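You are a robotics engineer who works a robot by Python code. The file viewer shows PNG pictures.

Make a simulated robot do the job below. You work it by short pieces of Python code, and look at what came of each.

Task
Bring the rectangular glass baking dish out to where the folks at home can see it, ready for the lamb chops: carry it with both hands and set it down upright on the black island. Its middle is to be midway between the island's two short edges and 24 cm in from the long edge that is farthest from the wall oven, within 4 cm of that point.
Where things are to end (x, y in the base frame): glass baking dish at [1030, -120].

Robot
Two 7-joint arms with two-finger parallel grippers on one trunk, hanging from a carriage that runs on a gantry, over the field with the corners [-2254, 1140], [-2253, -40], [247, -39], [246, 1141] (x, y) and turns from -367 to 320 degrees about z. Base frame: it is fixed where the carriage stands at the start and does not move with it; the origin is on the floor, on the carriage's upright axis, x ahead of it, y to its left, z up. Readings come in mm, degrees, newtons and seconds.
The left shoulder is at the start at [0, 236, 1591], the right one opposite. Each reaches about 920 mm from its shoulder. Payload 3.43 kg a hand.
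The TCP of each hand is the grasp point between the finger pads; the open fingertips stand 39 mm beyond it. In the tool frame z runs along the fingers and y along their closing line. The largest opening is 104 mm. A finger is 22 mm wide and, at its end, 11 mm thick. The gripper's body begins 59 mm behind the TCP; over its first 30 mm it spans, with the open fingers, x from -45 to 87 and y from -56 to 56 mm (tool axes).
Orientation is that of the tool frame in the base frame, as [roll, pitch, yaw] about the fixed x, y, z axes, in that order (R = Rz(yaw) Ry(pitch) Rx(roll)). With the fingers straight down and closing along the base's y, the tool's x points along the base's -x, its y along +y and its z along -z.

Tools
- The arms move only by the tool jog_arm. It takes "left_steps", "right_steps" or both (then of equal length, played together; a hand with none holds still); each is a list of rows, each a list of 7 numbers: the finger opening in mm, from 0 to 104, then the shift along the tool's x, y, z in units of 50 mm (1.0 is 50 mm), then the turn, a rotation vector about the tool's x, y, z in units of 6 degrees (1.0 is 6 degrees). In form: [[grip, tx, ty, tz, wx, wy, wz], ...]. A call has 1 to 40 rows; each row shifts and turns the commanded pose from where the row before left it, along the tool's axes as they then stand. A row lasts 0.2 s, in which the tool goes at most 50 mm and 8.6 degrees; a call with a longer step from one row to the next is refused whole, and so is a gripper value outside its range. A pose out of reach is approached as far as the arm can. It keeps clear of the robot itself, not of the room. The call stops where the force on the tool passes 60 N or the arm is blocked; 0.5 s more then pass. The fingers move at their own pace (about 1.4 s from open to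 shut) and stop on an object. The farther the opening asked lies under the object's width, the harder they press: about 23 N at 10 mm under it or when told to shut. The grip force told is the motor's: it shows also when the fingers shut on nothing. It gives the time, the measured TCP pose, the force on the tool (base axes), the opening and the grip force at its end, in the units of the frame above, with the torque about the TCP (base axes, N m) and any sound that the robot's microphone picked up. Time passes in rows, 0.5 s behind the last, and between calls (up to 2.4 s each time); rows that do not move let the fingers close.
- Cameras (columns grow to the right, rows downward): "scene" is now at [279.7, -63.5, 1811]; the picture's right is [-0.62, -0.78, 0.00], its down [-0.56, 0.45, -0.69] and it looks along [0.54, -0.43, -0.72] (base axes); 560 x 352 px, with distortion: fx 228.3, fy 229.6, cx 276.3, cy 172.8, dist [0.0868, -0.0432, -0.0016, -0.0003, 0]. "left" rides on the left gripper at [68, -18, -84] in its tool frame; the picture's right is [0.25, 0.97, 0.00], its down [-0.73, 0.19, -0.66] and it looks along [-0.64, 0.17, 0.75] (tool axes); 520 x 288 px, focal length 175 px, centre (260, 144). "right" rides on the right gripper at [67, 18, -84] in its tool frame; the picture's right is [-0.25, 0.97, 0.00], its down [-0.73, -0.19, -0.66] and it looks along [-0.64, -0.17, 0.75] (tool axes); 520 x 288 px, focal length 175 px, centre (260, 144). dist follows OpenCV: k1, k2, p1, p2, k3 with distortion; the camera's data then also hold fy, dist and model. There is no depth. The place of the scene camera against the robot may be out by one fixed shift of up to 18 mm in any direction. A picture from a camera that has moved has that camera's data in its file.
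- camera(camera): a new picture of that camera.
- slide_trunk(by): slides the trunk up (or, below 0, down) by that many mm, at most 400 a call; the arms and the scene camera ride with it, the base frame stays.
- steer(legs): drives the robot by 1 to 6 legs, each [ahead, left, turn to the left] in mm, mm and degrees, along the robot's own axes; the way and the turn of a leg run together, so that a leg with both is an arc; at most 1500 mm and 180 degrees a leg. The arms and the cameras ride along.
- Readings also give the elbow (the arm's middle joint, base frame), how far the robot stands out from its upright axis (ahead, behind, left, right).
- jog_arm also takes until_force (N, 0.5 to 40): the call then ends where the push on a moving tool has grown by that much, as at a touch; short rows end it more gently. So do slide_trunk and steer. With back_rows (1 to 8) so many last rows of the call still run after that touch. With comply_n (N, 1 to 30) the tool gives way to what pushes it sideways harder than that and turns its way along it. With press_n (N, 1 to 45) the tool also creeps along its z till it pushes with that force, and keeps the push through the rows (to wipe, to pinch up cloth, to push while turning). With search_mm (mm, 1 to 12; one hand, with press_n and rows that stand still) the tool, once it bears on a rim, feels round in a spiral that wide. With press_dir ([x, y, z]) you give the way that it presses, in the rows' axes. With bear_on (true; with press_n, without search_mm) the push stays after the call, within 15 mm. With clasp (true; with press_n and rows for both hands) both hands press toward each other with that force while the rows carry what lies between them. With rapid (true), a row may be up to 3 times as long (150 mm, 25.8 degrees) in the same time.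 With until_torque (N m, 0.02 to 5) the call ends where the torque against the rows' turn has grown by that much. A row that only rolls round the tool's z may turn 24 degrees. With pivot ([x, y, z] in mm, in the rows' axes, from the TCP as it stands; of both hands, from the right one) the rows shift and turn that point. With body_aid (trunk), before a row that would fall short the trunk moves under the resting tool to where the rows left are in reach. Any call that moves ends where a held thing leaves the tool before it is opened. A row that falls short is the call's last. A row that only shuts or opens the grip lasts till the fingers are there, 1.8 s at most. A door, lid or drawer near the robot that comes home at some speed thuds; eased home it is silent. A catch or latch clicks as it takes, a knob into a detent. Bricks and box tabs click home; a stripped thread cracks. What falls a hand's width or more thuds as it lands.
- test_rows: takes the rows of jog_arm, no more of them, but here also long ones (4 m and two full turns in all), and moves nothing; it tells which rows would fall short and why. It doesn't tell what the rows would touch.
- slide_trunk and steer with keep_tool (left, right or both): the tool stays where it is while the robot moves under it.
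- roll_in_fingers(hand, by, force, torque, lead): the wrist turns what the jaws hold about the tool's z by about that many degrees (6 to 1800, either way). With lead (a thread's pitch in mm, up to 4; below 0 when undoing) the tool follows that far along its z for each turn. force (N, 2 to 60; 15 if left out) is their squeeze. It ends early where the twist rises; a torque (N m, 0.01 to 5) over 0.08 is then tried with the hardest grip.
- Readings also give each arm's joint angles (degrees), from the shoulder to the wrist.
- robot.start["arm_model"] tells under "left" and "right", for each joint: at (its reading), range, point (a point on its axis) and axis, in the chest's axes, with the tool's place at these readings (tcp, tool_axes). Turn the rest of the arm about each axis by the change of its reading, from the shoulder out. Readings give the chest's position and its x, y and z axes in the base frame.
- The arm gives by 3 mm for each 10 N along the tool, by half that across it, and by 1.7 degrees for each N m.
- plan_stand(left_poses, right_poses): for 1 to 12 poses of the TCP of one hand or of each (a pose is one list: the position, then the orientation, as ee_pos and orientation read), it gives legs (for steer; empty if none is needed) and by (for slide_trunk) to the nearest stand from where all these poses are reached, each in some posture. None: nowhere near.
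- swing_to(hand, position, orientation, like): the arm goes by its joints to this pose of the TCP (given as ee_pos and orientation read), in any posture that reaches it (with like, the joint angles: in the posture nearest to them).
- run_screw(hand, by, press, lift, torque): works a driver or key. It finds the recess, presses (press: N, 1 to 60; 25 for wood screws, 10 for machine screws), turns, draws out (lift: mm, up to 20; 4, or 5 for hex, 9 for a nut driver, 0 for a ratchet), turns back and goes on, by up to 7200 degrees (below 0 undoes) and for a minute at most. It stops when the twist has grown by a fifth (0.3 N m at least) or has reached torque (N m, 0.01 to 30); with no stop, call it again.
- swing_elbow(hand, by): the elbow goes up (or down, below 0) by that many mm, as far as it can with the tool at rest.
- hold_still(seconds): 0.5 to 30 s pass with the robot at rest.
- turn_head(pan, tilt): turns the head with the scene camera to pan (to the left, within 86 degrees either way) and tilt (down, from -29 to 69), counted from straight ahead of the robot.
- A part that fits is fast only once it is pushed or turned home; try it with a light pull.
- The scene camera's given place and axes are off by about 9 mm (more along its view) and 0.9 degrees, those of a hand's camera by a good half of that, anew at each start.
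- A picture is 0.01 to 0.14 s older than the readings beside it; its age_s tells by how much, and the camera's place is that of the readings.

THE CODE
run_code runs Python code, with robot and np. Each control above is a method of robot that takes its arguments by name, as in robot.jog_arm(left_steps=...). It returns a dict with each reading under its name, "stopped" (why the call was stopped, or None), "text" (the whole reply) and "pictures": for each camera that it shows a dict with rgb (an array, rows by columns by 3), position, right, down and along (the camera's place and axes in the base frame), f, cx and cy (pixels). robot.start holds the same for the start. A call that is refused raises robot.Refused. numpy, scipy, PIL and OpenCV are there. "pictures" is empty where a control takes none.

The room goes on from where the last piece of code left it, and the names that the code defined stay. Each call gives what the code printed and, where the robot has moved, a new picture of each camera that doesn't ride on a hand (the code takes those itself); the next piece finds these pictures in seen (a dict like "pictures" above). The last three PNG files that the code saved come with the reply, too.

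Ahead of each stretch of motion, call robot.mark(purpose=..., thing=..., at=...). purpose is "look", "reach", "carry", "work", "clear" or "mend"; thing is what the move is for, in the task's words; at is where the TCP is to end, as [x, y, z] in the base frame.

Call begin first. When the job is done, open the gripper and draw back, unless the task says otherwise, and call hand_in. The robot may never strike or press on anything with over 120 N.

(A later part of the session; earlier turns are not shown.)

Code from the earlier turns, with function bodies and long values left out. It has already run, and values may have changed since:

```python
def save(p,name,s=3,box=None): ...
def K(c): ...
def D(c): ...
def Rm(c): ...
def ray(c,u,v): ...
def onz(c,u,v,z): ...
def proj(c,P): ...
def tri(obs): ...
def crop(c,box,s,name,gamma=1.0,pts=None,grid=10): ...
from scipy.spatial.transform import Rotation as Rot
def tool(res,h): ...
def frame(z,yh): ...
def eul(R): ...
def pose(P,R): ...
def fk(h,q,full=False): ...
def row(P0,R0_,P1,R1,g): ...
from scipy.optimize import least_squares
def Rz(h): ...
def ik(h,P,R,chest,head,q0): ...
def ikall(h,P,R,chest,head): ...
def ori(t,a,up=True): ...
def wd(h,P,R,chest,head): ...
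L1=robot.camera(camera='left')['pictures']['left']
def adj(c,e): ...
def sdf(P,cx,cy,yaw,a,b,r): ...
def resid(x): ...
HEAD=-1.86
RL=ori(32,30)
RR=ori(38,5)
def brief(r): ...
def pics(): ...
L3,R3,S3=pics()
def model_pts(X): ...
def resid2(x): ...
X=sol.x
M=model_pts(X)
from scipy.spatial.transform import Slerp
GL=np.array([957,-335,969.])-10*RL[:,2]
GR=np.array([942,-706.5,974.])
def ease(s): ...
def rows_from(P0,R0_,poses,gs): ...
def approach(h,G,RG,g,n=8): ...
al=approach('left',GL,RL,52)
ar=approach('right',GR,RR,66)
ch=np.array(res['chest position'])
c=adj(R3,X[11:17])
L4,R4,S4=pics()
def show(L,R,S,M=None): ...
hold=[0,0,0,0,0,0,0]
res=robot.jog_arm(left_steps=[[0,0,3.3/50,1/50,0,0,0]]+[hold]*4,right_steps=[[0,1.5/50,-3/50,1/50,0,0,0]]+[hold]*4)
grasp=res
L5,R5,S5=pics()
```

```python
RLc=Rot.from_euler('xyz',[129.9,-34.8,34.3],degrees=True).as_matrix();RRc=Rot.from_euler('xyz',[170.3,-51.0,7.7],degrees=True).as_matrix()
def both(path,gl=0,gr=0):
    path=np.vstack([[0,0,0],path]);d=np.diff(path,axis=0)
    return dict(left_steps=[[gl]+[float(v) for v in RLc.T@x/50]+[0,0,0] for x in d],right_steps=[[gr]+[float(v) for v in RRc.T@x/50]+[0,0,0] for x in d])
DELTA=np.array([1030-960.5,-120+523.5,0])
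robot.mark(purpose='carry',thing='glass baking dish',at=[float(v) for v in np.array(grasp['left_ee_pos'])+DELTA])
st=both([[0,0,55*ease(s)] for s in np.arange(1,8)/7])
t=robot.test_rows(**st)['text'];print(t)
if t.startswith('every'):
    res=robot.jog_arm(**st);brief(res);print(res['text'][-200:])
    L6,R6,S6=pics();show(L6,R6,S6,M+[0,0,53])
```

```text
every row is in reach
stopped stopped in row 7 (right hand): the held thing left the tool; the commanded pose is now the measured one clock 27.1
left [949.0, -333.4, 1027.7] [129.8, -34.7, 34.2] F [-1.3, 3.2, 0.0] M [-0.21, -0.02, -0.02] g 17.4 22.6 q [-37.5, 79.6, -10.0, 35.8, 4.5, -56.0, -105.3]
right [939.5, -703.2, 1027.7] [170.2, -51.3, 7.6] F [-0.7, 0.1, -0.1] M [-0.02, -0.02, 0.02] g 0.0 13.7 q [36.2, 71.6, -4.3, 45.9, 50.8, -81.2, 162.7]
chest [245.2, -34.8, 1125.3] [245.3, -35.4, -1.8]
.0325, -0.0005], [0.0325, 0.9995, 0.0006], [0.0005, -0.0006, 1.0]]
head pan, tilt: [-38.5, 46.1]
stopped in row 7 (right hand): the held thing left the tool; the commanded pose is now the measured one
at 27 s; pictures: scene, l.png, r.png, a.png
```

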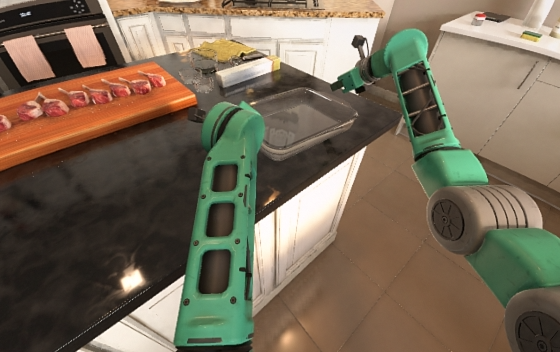

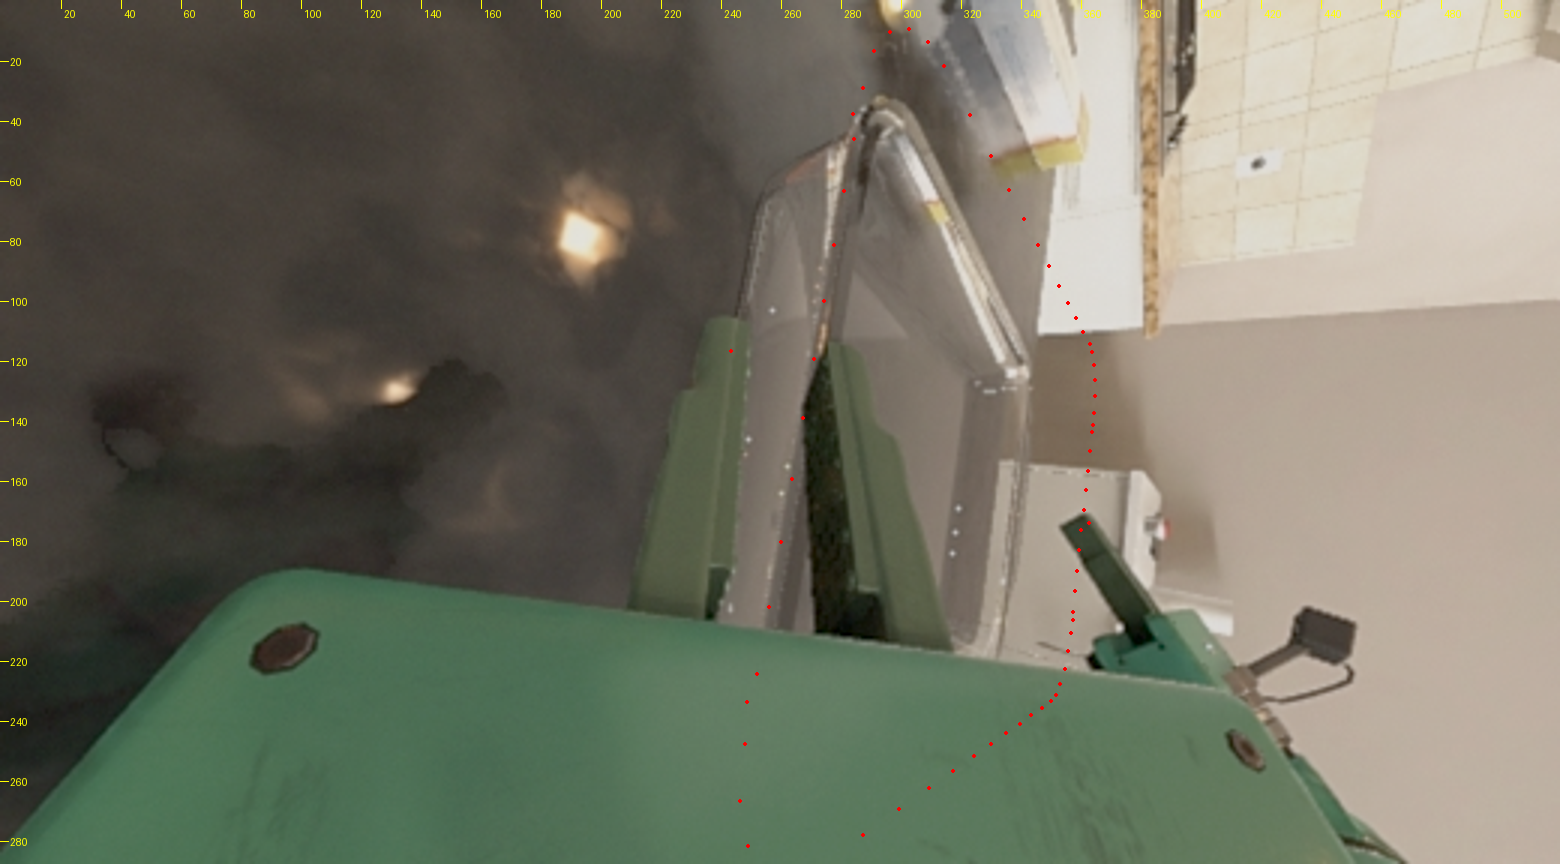

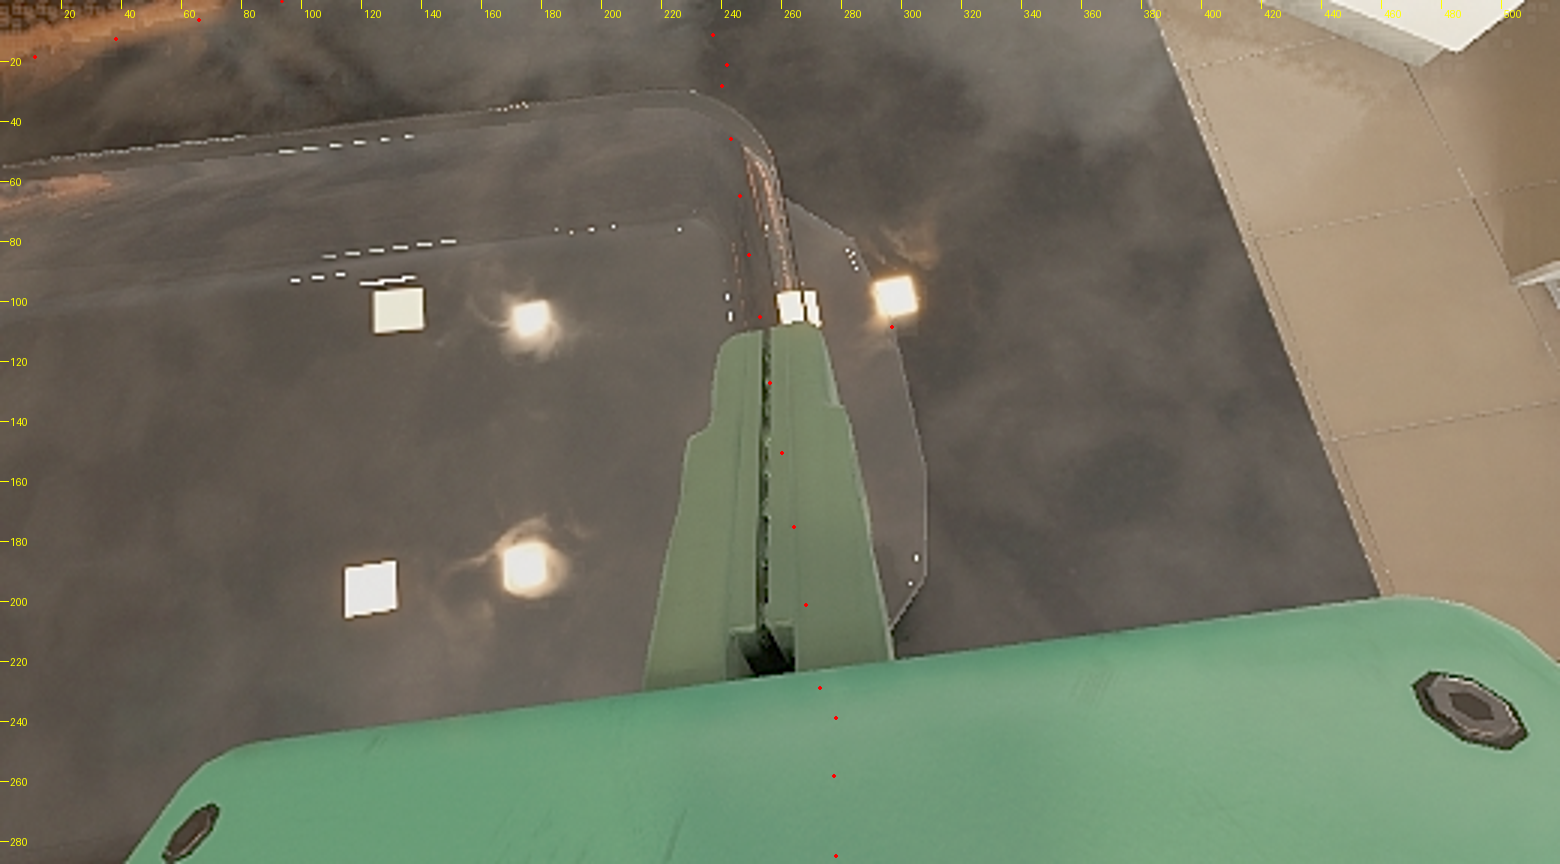

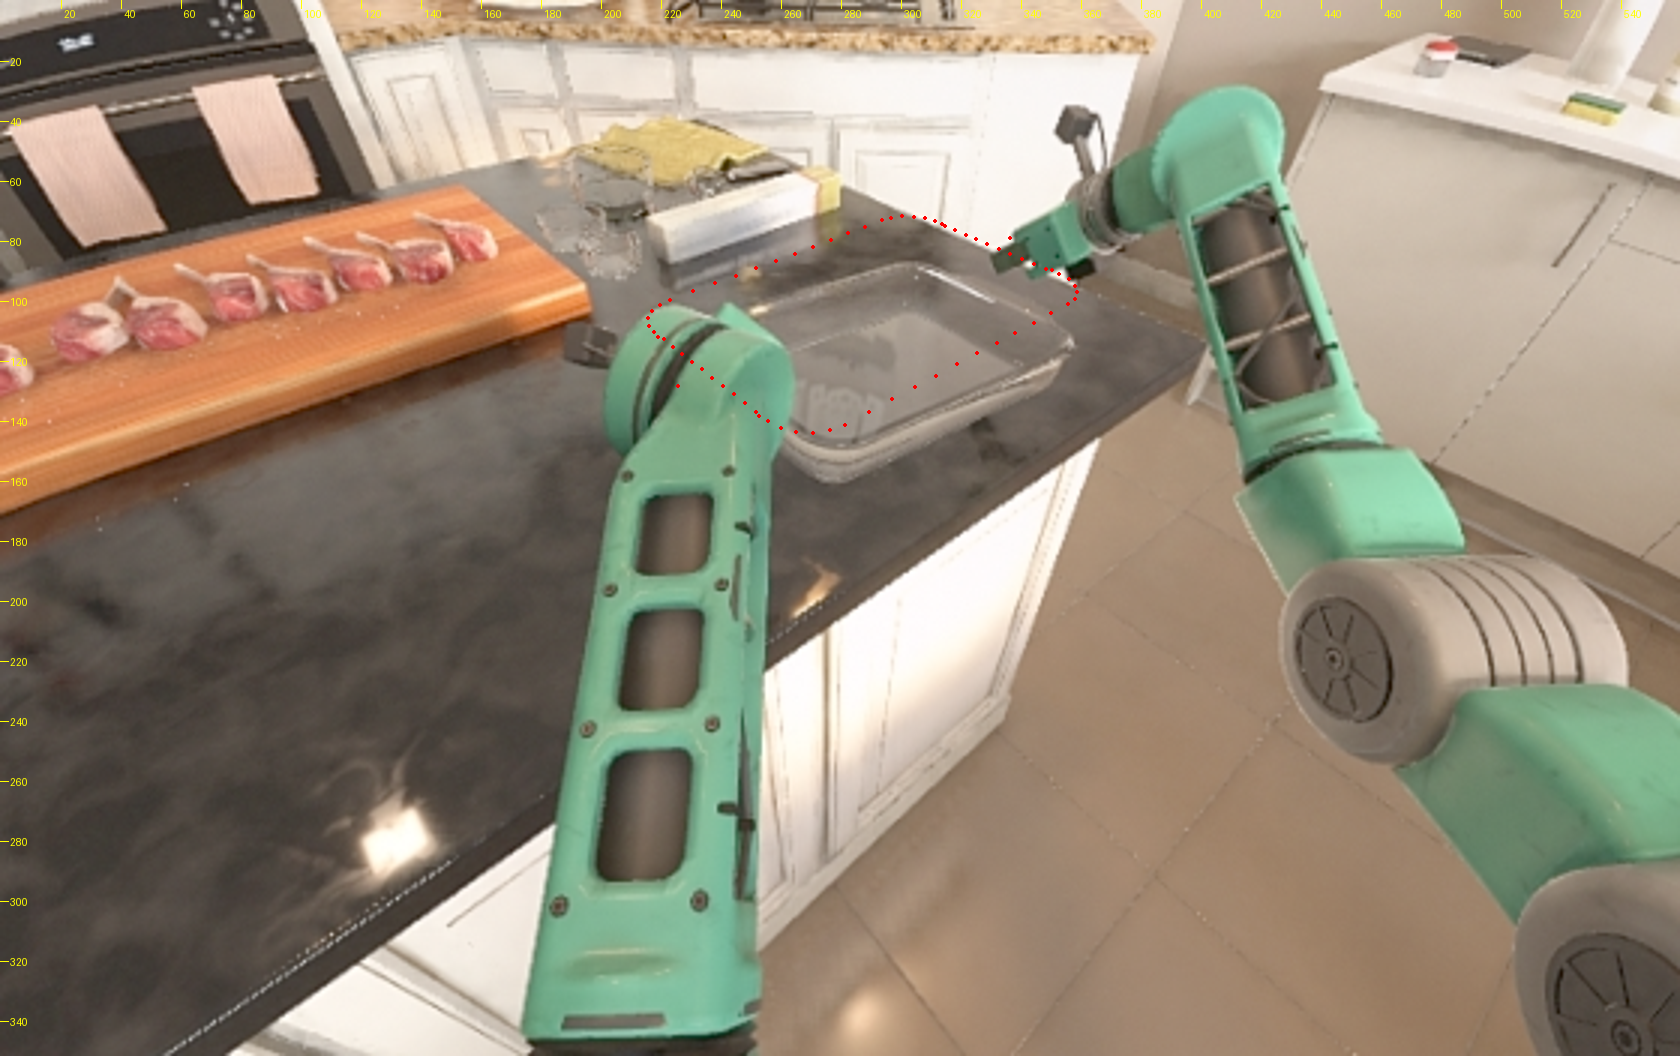

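```python
L7,R7,S7=pics()
print(np.abs(L7['rgb'].astype(int)-L6['rgb']).mean(),np.abs(R7['rgb'].astype(int)-R6['rgb']).mean())
def dishT(p): return np.array(p[:3]),Rot.from_euler('xyz',p[3:6],degrees=True).as_matrix()
def fitpose(rims,pts,p0):
    a,b,r,_,hw,hl=X[3:9];E=dict(R=X[11:17],L=X[17:23],S=X[23:29])
    def f(p):
        t,R=dishT(p);o=[]
        for k,c,uvs in rims:
            c=adj(c,E[k])
            for uv in uvs:
                oo=R.T@(c['position']-t);d=R.T@ray(c,*uv);s=-oo[2]/d[2];o.append(sdf(oo+d*s,0,0,0,a,b,r)/max(1,s/c['f']/max(abs(d[2]),.2)))
        for k,c,uv,sx,sy in pts: o+=list((proj(adj(c,E[k]),t+R@[sx*hw,sy*b,-1])[0]-uv)/1.5)
        return np.array(o)
    s=least_squares(f,p0,loss='soft_l1');return s.x,s.fun
M0=(M-[X[0],X[1],X[6]])@Rz(X[2])
p5=fitpose([('R',R5,[(10,15.5),(60,3),(240.5,85),(261,220)]),('L',L5,[(298,7.5),(330,53),(364,118),(365,150)])],[('R',R5,(231.5,18),1,-1),('L',L5,(284,26),1,1)],[960,-523,972,0,0,0]);print(p5)
p6=fitpose([('R',R6,[(30,51),(165,35),(228,29.7),(252,43)]),('L',L6,[(294,31.5),(320,75),(342,121),(341,160)]),('S',S6,[(302,87),(260,96.5),(357.5,114),(310,137),(277,149.5)])],[('R',R6,(261,66),1,-1),('L',L6,(282.5,45),1,1)],[960,-523,990,5,0,0]);print(p6)
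t,R=dishT(p6[0]);show(L7,R7,S7,M0@R.T+t)
```

```text
3.1763621794871795 2.7239071403133903
(array([ 963.5, -521.9,  980.2,   -0.3,    3.9,   -1.7]), array([-0.2,  0.1, -0. ,  2.2, -1.8, -0.5,  0.6,  0.8,  0.8, -0.6,  0.1,  1.3]))
(array([ 961.2, -531.6,  989.3,    4.5,   -0.4,   -3.3]), array([-1. , -0.3, -0.1, -0.2, -1.9, -0.1, -0.2,  1.1, -1.4, -0.3,  0.5,  1.3,  0.5, -0. ,  1.9, -6.2,  1.5]))
at 27 s; pictures: l.png, r.png, a.png
```

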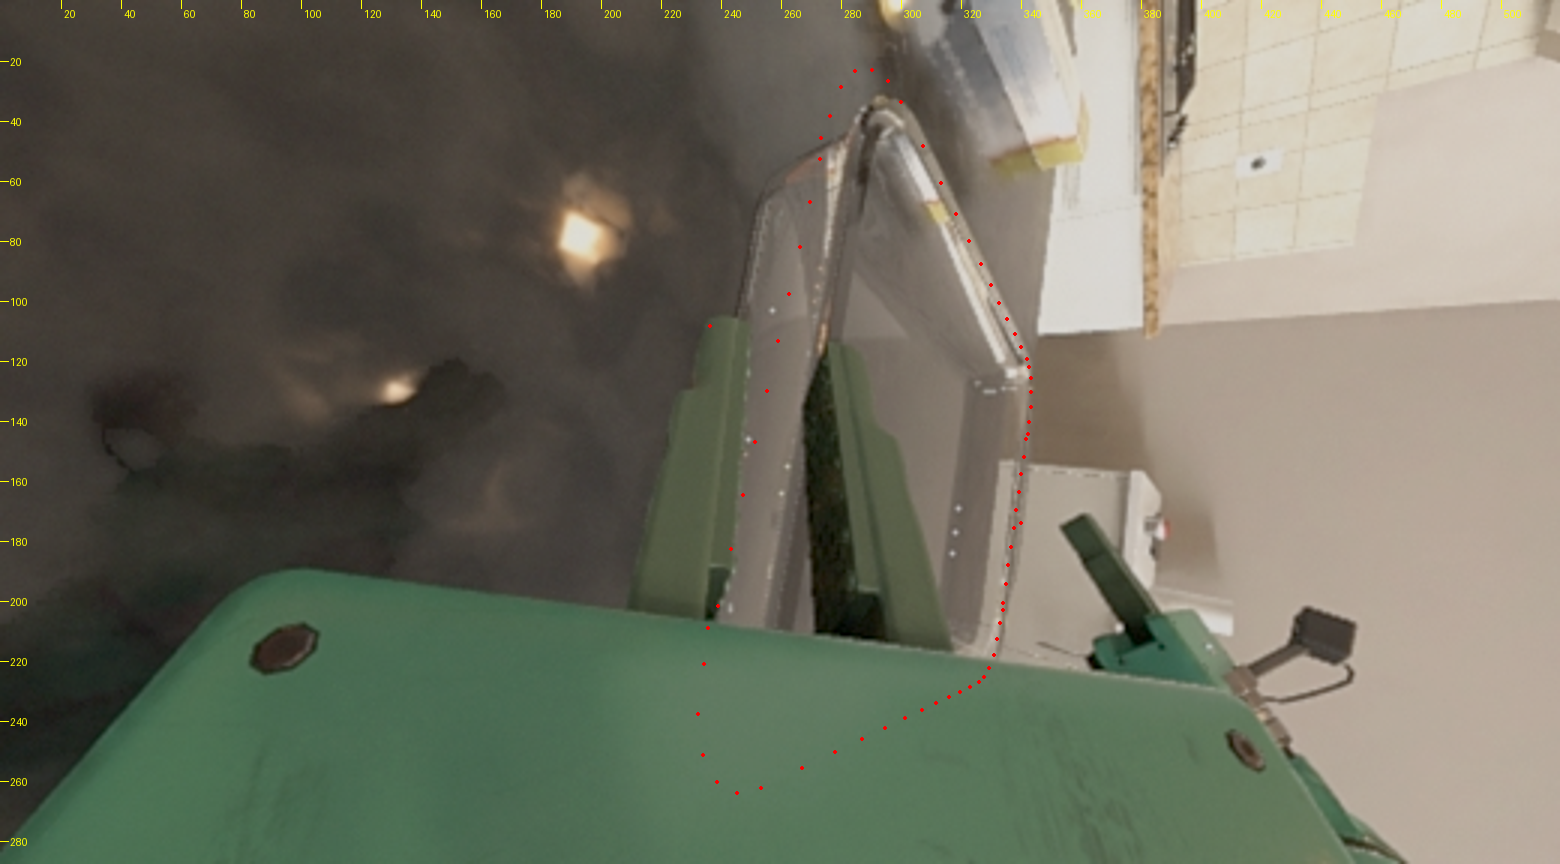

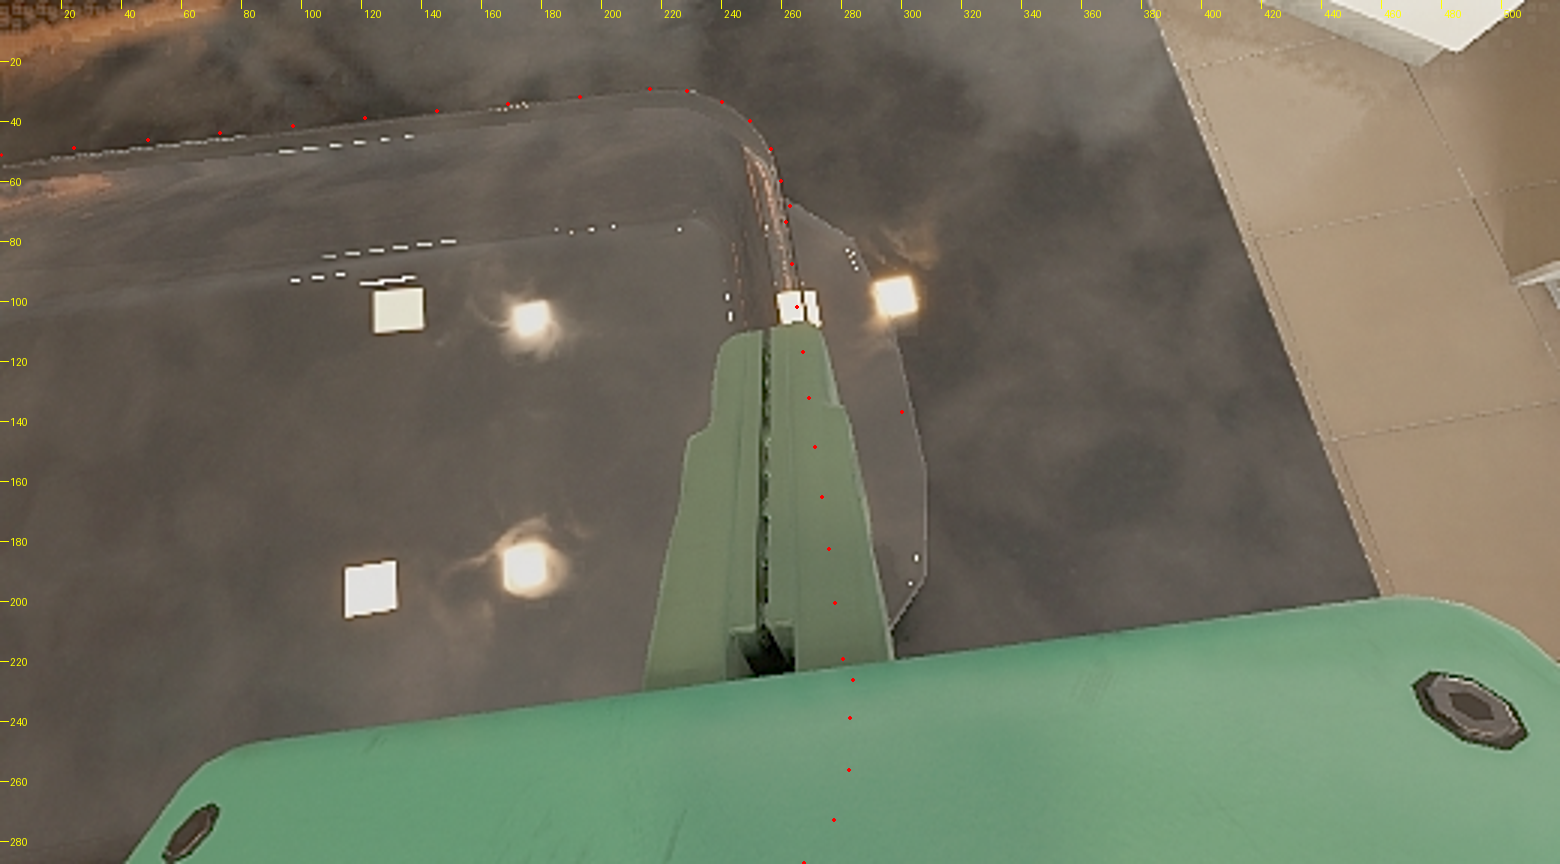

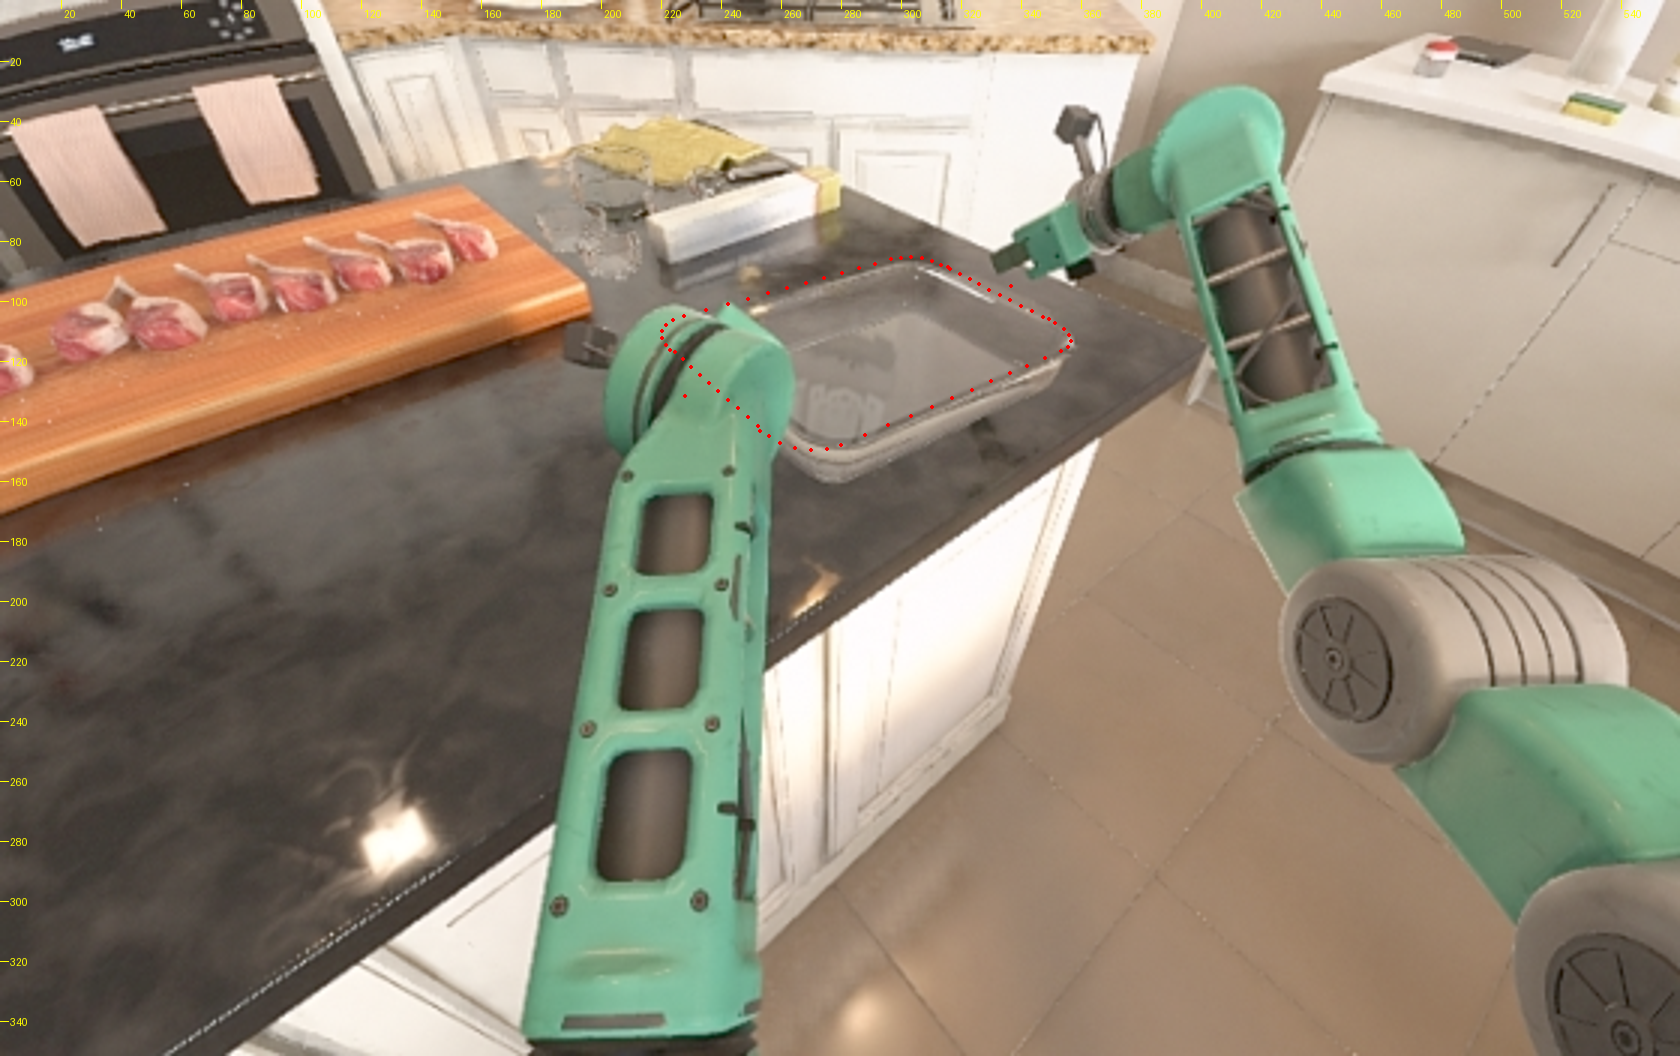

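```python
ch=np.array([246,-35.5,1125.3])
for t,a in ((25,-20),(25,-28),(22,-24),(28,-30)):
    R=ori(t,a);print(t,a,'lean',np.degrees(np.arctan2(R[1,2],-R[2,2])).round(),'angX',np.degrees(np.arccos(R[0,2])).round())
    for c in ([951,-722,969],[920,-680,969],[915,-660,969],[915,-660,1020],[1030,-308,1020],[1030,-308,969]):
        G=np.array(c)-3*R[:,2];print('   ',c,round(wd('right',G,R,ch,HEAD)),[q.round() for q in ikall('right',G,R,ch,HEAD)])
for t,a in ((25,28),(25,32)):
    R=ori(t,a);print('left',t,a)
    for c in ([971,-345,969],[915,-284,969],[1030,68,1020],[1030,68,969]):
        G=np.array(c)-3*R[:,2];print('   ',c,round(wd('left',G,R,ch,HEAD)),[q.round() for q in ikall('left',G,R,ch,HEAD)])
```

```text
25 -20 lean 36.0 angX 32.0
    [951, -722, 969] 742 []
    [920, -680, 969] 691 [array([  42.,   68.,   -5.,   38., -146.,   85.,  -52.]), array([ 42.,  63.,  16.,  17.,  84., -82., 172.])]
    [915, -660, 969] 674 [array([  41.,   62.,   -5.,   49., -149.,   88.,  -48.]), array([ 41.,  53.,  35.,   9.,  83., -81., 172.])]
    [915, -660, 1020] 671 [array([  41.,   65.,   -5.,   51., -151.,   91.,  -45.]), array([  41.,   65.,   -5.,   51.,   83.,  -91., -171.])]
    [1030, -308, 1020] 615 [array([   8.,   32.,   51.,   28., -164.,   64.,  -11.]), array([   8.,   53.,   -5.,   73.,   51.,  -74., -147.])]
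    [1030, -308, 969] 619 [array([   8.,   33.,   33.,   46., -164.,   64.,  -11.]), array([   8.,   49.,   -5.,   72.,   51.,  -69., -152.])]
25 -28 lean 45.0 angX 37.0
    [951, -722, 969] 768 []
    [920, -680, 969] 716 []
    [915, -660, 969] 699 [array([  42.,   72.,   -5.,   30., -145.,   92.,  -51.]), array([ 42.,  93., -13.,   2.,  90., -84., 167.])]
    [915, -660, 1020] 696 [array([  42.,   75.,   -5.,   34., -148.,   95.,  -47.]), array([  42.,   75.,   -5.,   34.,   90.,  -95., -170.]), array([ 42., 102., -18.,   2.,  90., -85., 170.])]
    [1030, -308, 1020] 631 [array([  10.,   56.,   -5.,   68., -163.,   78.,   -8.]), array([  10.,   56.,   -5.,   68.,   62.,  -78., -144.])]
    [1030, -308, 969] 634 [array([  10.,   52.,   -5.,   67., -159.,   73.,  -10.]), array([  10.,   52.,   -5.,   67.,   61.,  -73., -150.])]
22 -24 lean 45.0 angX 32.0
    [951, -722, 969] 754 []
    [920, -680, 969] 703 [array([  43.,   75.,   -5.,   25., -140.,   85.,  -53.]), array([ 43.,  85.,  -5.,   5.,  91., -81., 166.])]
    [915, -660, 969] 685 [array([  42.,   65.,   -5.,   42., -143.,   89.,  -46.])]
    [915, -660, 1020] 682 [array([  42.,   68.,   -5.,   45., -146.,   92.,  -42.]), array([  42.,   68.,   -5.,   45.,   89.,  -92., -168.])]
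    [1030, -308, 1020] 619 [array([   9.,   53.,   -5.,   72., -163.,   73.,   -5.]), array([   9.,   53.,   -5.,   72.,   57.,  -73., -144.])]
    [1030, -308, 969] 623 [array([   9.,   49.,   -5.,   71., -159.,   68.,   -7.]), array([   9.,   49.,   -5.,   71.,   58.,  -68., -150.])]
28 -30 lean 43.0 angX 40.0
    [951, -722, 969] 775 []
    [920, -680, 969] 723 []
    [915, -660, 969] 706 [array([  42.,   83.,   -9.,   17., -146.,   91.,  -57.])]
    [915, -660, 1020] 704 [array([  42.,   82.,   -5.,   22., -150.,   96.,  -52.]), array([  42.,   83.,  -13.,   31.,   88.,  -97., -172.])]
    [1030, -308, 1020] 639 [array([  10.,   54.,    5.,   59., -164.,   81.,  -12.]), array([  10.,   59.,   -5.,   65.,   63.,  -82., -144.])]
    [1030, -308, 969] 642 [array([  10.,   55.,   -5.,   64., -161.,   77.,  -13.]), array([  10.,   54.,   -5.,   64.,   62.,  -77., -150.])]
left 25 28
    [971, -345, 969] 710 []
    [915, -284, 969] 629 [array([-37.,  51.,  -5.,  69., 151.,  59.,  48.]), array([ -37.,   51.,   -5.,   69.,    3.,  -59., -100.])]
    [1030, 68, 1020] 604 [array([  -2.,   29.,   71.,    6., -164.,   55.,    4.]), array([  -2.,   51.,   -5.,   77.,   45.,  -74., -131.])]
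    [1030, 68, 969] 607 [array([  -2.,   24.,   59.,   23., -164.,   55.,    4.]), array([  -2.,   47.,   -5.,   76.,   45.,  -68., -135.])]
left 25 32
    [971, -345, 969] 708 []
    [915, -284, 969] 627 [array([-36.,  50.,  -5.,  70., 158.,  59.,  47.]), array([ -36.,   50.,   -5.,   70.,    9.,  -59., -102.])]
    [1030, 68, 1020] 610 [array([  -1.,   30.,   56.,   25., -164.,   64.,    4.]), array([  -1.,   52.,   -5.,   75.,   51.,  -75., -131.])]
    [1030, 68, 969] 613 [array([  -1.,   30.,   38.,   43., -164.,   64.,    4.]), array([  -1.,   48.,   -5.,   74.,   50.,  -70., -136.])]
at 27 s; pictures: none, as the robot has not moved
```

```python
robot.mark(purpose='mend',thing='glass baking dish',at=[949,-327,998])
res=robot.hold_still(seconds=0.5);print(res['text'])
L8,R8,S8=pics();print(np.abs(L8['rgb'].astype(int)-L7['rgb']).mean())
crop(L8,(190,20,400,230),5,'l.png',.65,None,20)
```

```text
clock: 27.6
left_ee_pos: [949.0, -333.4, 1028.1]
left_orientation: [129.6, -34.5, 34.4]
left_force: [0.2, 3.3, 0.1]
left_mean force: [-0.61, 2.98, 0.32]
left_moment: [-0.2, -0.03, 0.04]
left_grip_width: 17.4
left_grip_force: 22.8
left_joint angles: [-37.5, 79.4, -9.9, 36.0, 4.7, -55.9, -105.3]
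left_elbow: [501.6, -8.7, 1074.8]
right_ee_pos: [939.5, -703.3, 1027.7]
right_orientation: [170.2, -51.3, 7.6]
right_force: [-0.6, 0.3, 1.2]
right_mean force: [0.21, 0.38, 0.07]
right_moment: [0.01, -0.05, -0.01]
right_grip_width: 0.0
right_grip_force: 21.2
right_joint angles: [36.2, 71.6, -4.3, 45.9, 50.8, -81.2, 162.7]
right_elbow: [487.7, -468.8, 1045.1]
trunk travel left (down, up): [-139.0, 501.0]
robot x, y, heading: [245.3, -35.4, -1.8]
stands out: [738.0, 100.0, 336.0, 701.0]
chest position: [245.3, -34.8, 1125.3]
chest axes: [[0.9995, -0.0326, -0.0005], [0.0326, 0.9995, 0.0006], [0.0005, -0.0006, 1.0]]
head pan, tilt: [-38.5, 46.1]
5.0386885683760685
at 28 s; pictures: scene, l.png
```

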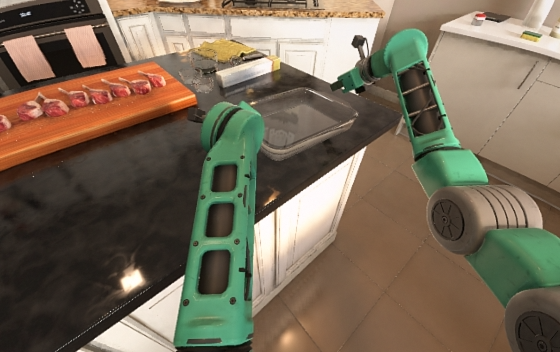

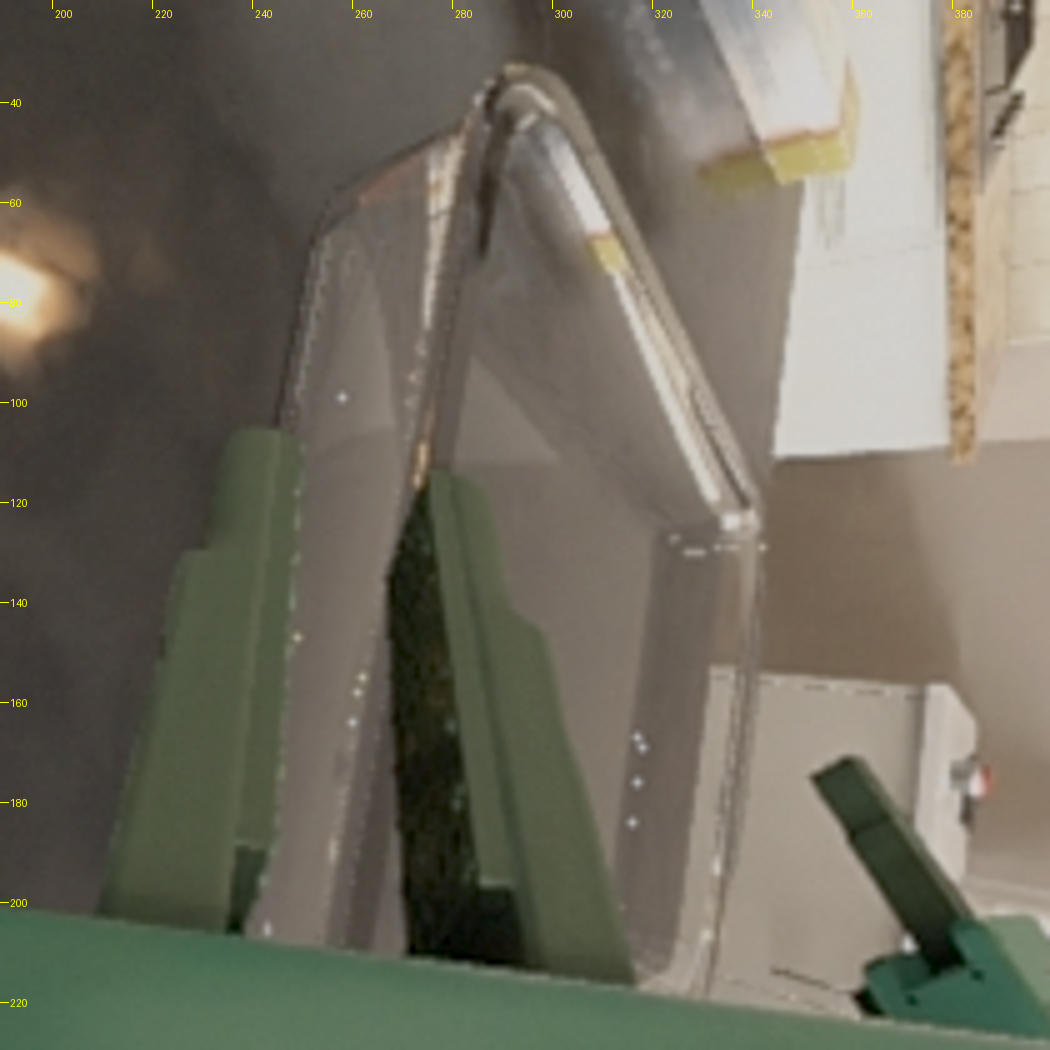

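```python
def lin(R,path,g):
    d=np.diff(np.vstack([[0,0,0],path]),axis=0);return [[g]+[float(v) for v in R.T@x/50]+[0,0,0] for x in d]
_,Rl=tool(res,'left');_,Rr=tool(res,'right')
zs=np.array([4,9,14,19,24,28,31,33.5,35.5,37,38.5,40])
res=robot.jog_arm(left_steps=lin(Rl,[[0,z*7.5/36,-z] for z in zs],0),right_steps=lin(Rr,[[-.3*z,0,z] for z in zs],50),until_force=5)
brief(res)
L9,R9,S9=pics();show(L9,R9,S9,M)
```

```text
stopped None clock 31.1
left [949.1, -326.6, 986.2] [129.4, -34.4, 34.5] F [0.0, 1.2, -0.2] M [-0.29, 0.05, -0.03] g 17.8 22.3 q [-37.0, 73.5, -9.5, 40.4, 4.7, -54.4, -106.1]
right [928.7, -703.6, 1068.2] [170.4, -51.3, 7.4] F [0.6, 0.1, 0.1] M [-0.03, -0.01, 0.0] g 49.9 0.0 q [36.8, 72.3, -1.6, 47.1, 52.7, -87.0, 166.7]
chest [245.6, -35.2, 1125.3] [245.3, -35.4, -1.8]
at 31 s; pictures: scene, l.png, r.png, a.png
```

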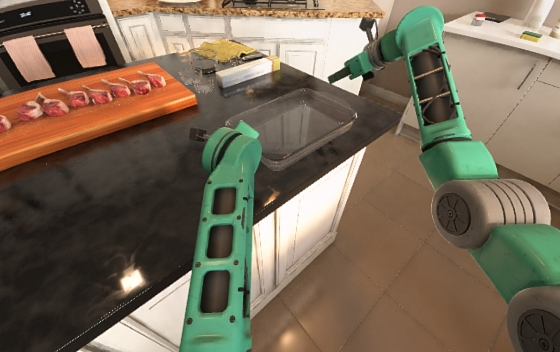

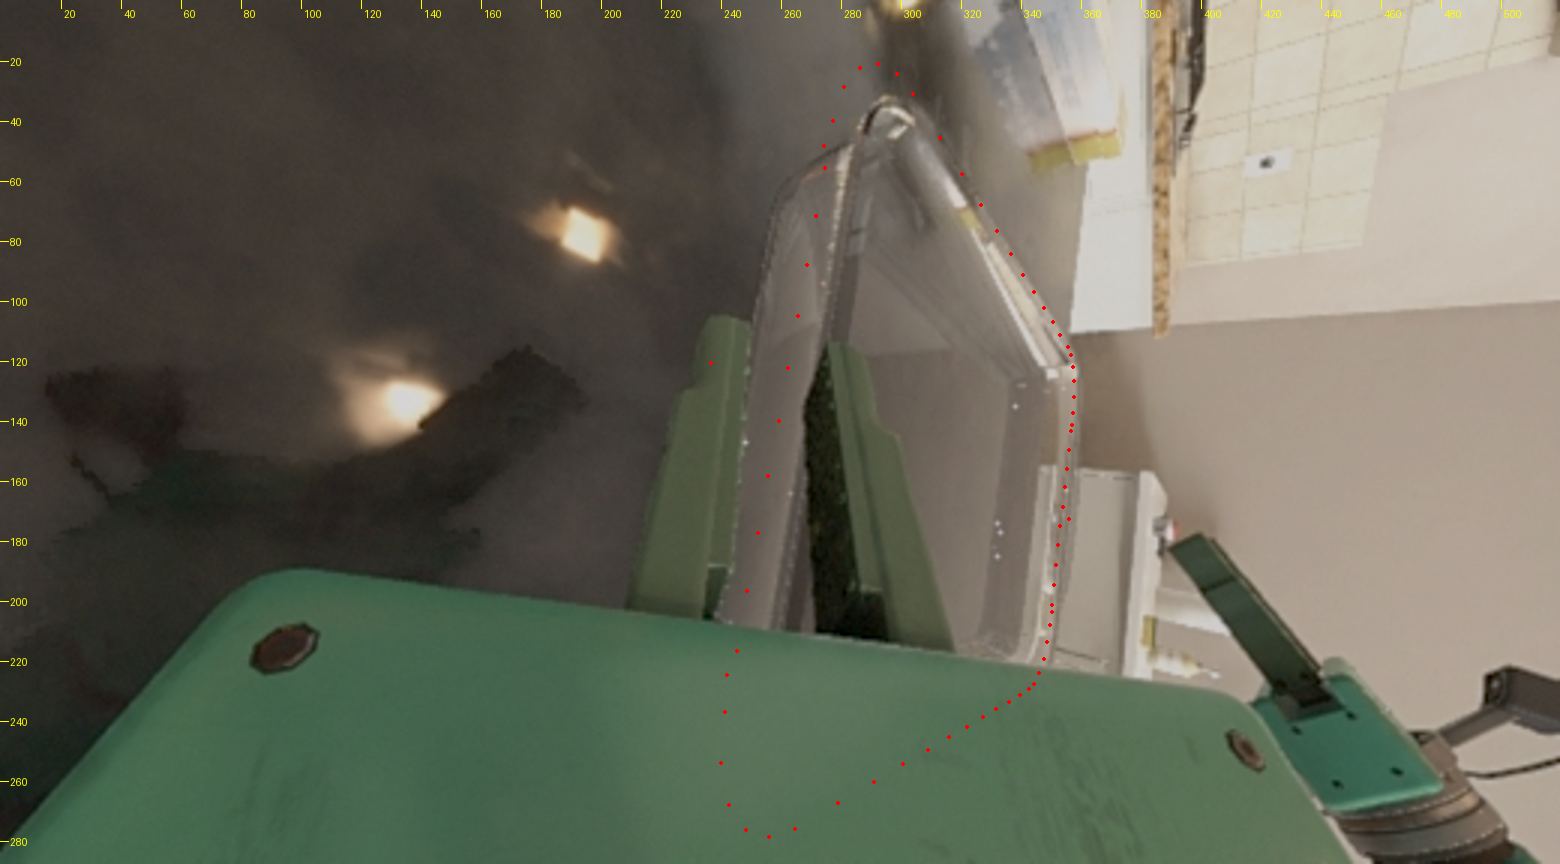

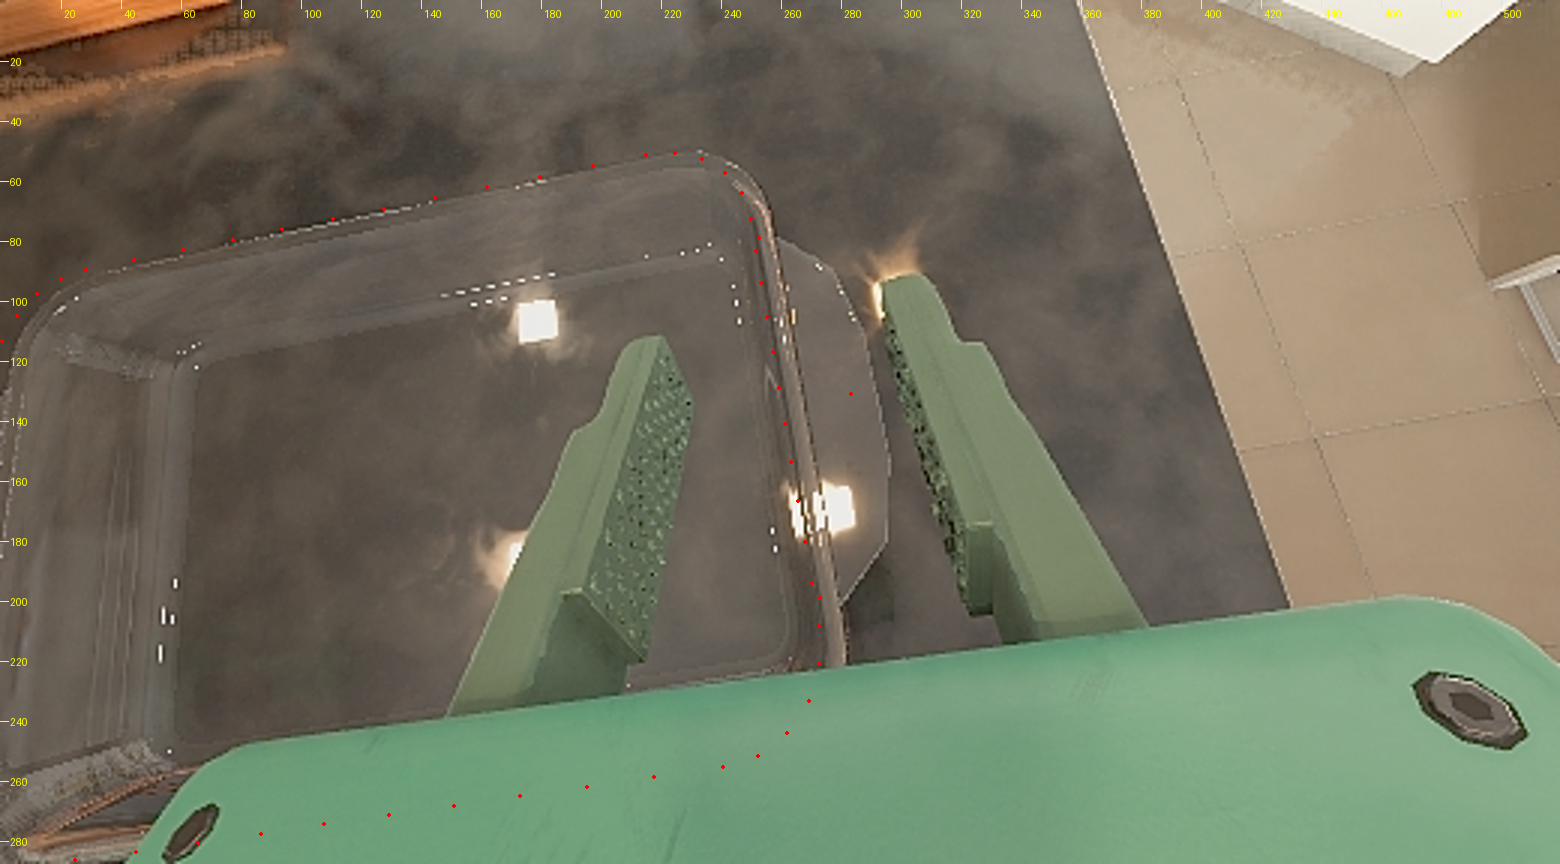

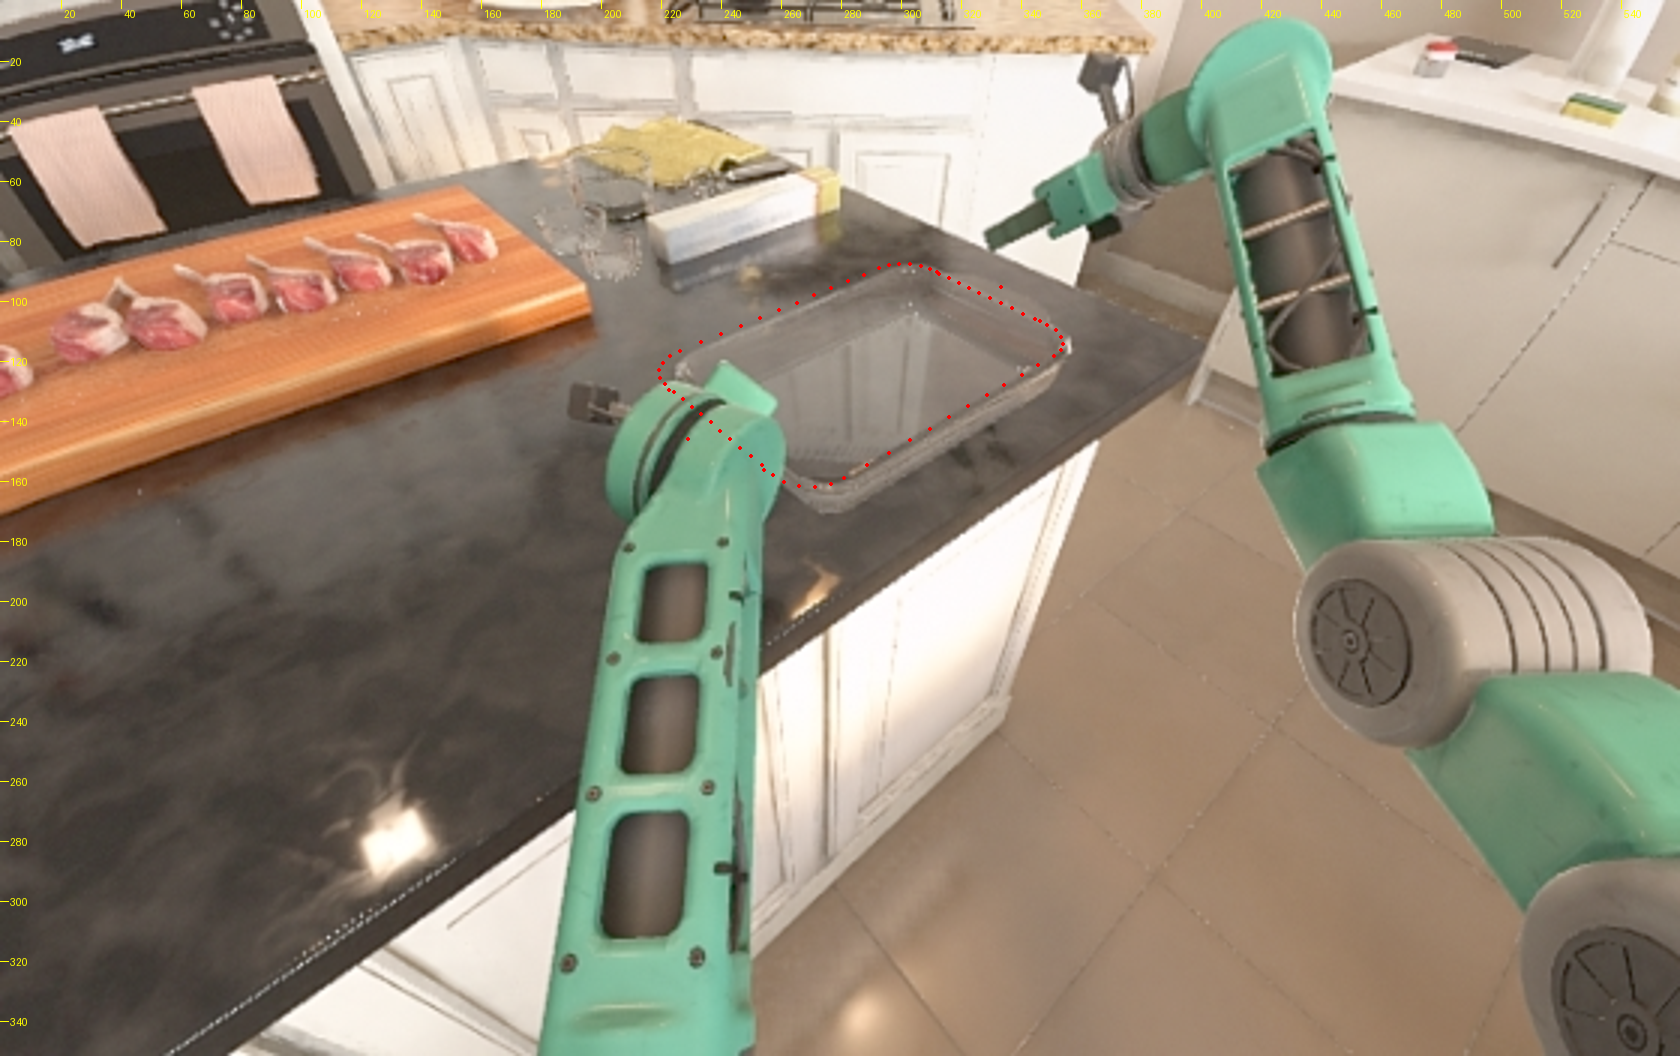

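```python
aL=lambda c:adj(c,X[17:23]);aR=lambda c:adj(c,X[11:17]);aS=lambda c:adj(c,X[23:29])
print('R root far',tri([(aR(R3),243.8,71.2),(aR(R4),228,16)]))
print('R vert far',tri([(aR(R3),259.6,80.3),(aR(R4),261,33)]))
print('R vert 2',tri([(aR(R3),267.5,100),(aR(R4),279.5,73)]))
print('R vert 3',tri([(aR(R3),274.3,137),(aR(R4),294.3,146)]))
for n,a,b in (('root near',(93.5,54.5),(204.5,155.5)),('vert near',(108.5,67),(194.7,139)),('vert far',(122,113),(214.5,56.5)),('root far',(116.5,117),(229.5,52.8))): print('L',n,tri([(aL(L1),*a),(aL(L3),*b)]))
for z in (966,972):
    print(z,[onz(aR(R9),*uv,z) for uv in ((258.5,78.5),(280.5,200.5),(292,130),(130,70),(232,49.5),(3,125))])
    print(z,[onz(aL(L9),*uv,z) for uv in ((284.5,46),(249,120),(272,120))],[onz(aL(L4),*uv,z) for uv in ((290,29.5),(249.5,116),(277,118),(284,118))])
crop(L9,(200,20,320,220),6,'l.png',.7,None,20);crop(L5,(200,10,320,220),6,'r.png',.7,None,20);crop(S9,(280,30,400,150),9,'a.png',.7,None,20)
```

```text
R root far (array([1026. , -701.9,  980.4]), [array([-0.6,  0.2]), array([ 1.2, -0.4])])
R vert far (array([1009.3, -721.3,  978.2]), [array([-0.5, -0. ]), array([1.1, 0. ])])
R vert 2 (array([ 979.7, -727.5,  975.5]), [array([-0.2, -0.1]), array([0.3, 0.1])])
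R vert 3 (array([ 934.2, -729.3,  951.4]), [array([ 0.5, -0.9]), array([-1. ,  1.8])])
L root near (array([ 886.9, -343.5,  973. ]), [array([0.2, 0.1]), array([0.3, 0.1])])
L vert near (array([ 905.1, -322.8,  974.9]), [array([-0.6, -0.2]), array([-0.7, -0.5])])
L vert far (array([1019.4, -327.7,  971.2]), [array([-0.1, -0.1]), array([-0.1, -0.3])])
L root far (array([1067.3, -374.4,  932.4]), [array([-0.1, -0.1]), array([-0. , -0.1])])
966 [array([1034.7, -711.7,  966. ]), array([ 879.8, -710.4,  966. ]), array([ 958. , -739.9,  966. ]), array([1088.3, -535.1,  966. ]), array([1086.1, -683.4,  966. ]), array([1043.9, -343.6,  966. ])]
966 [array([1055.9, -366. ,  966. ]), array([ 968.7, -335.7,  966. ]), array([ 978.3, -365.9,  966. ])] [array([1054.6, -354.4,  966. ]), array([ 965.7, -325.2,  966. ]), array([ 974.7, -356.8,  966. ]), array([ 978. , -366.9,  966. ])]
972 [array([1031. , -711.6,  972. ]), array([ 880.5, -710.3,  972. ]), array([ 956.5, -739. ,  972. ]), array([1083. , -540.1,  972. ]), array([1080.8, -684.1,  972. ]), array([1039.9, -354.1,  972. ])]
972 [array([1048.5, -358.2,  972. ]), array([ 966.6, -329.7,  972. ]), array([ 975.6, -358.2,  972. ])] [array([1046. , -346.5,  972. ]), array([ 963.4, -319.4,  972. ]), array([ 971.7, -348.7,  972. ]), array([ 974.8, -358.1,  972. ])]
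at 31 s; pictures: l.png, r.png, a.png
```

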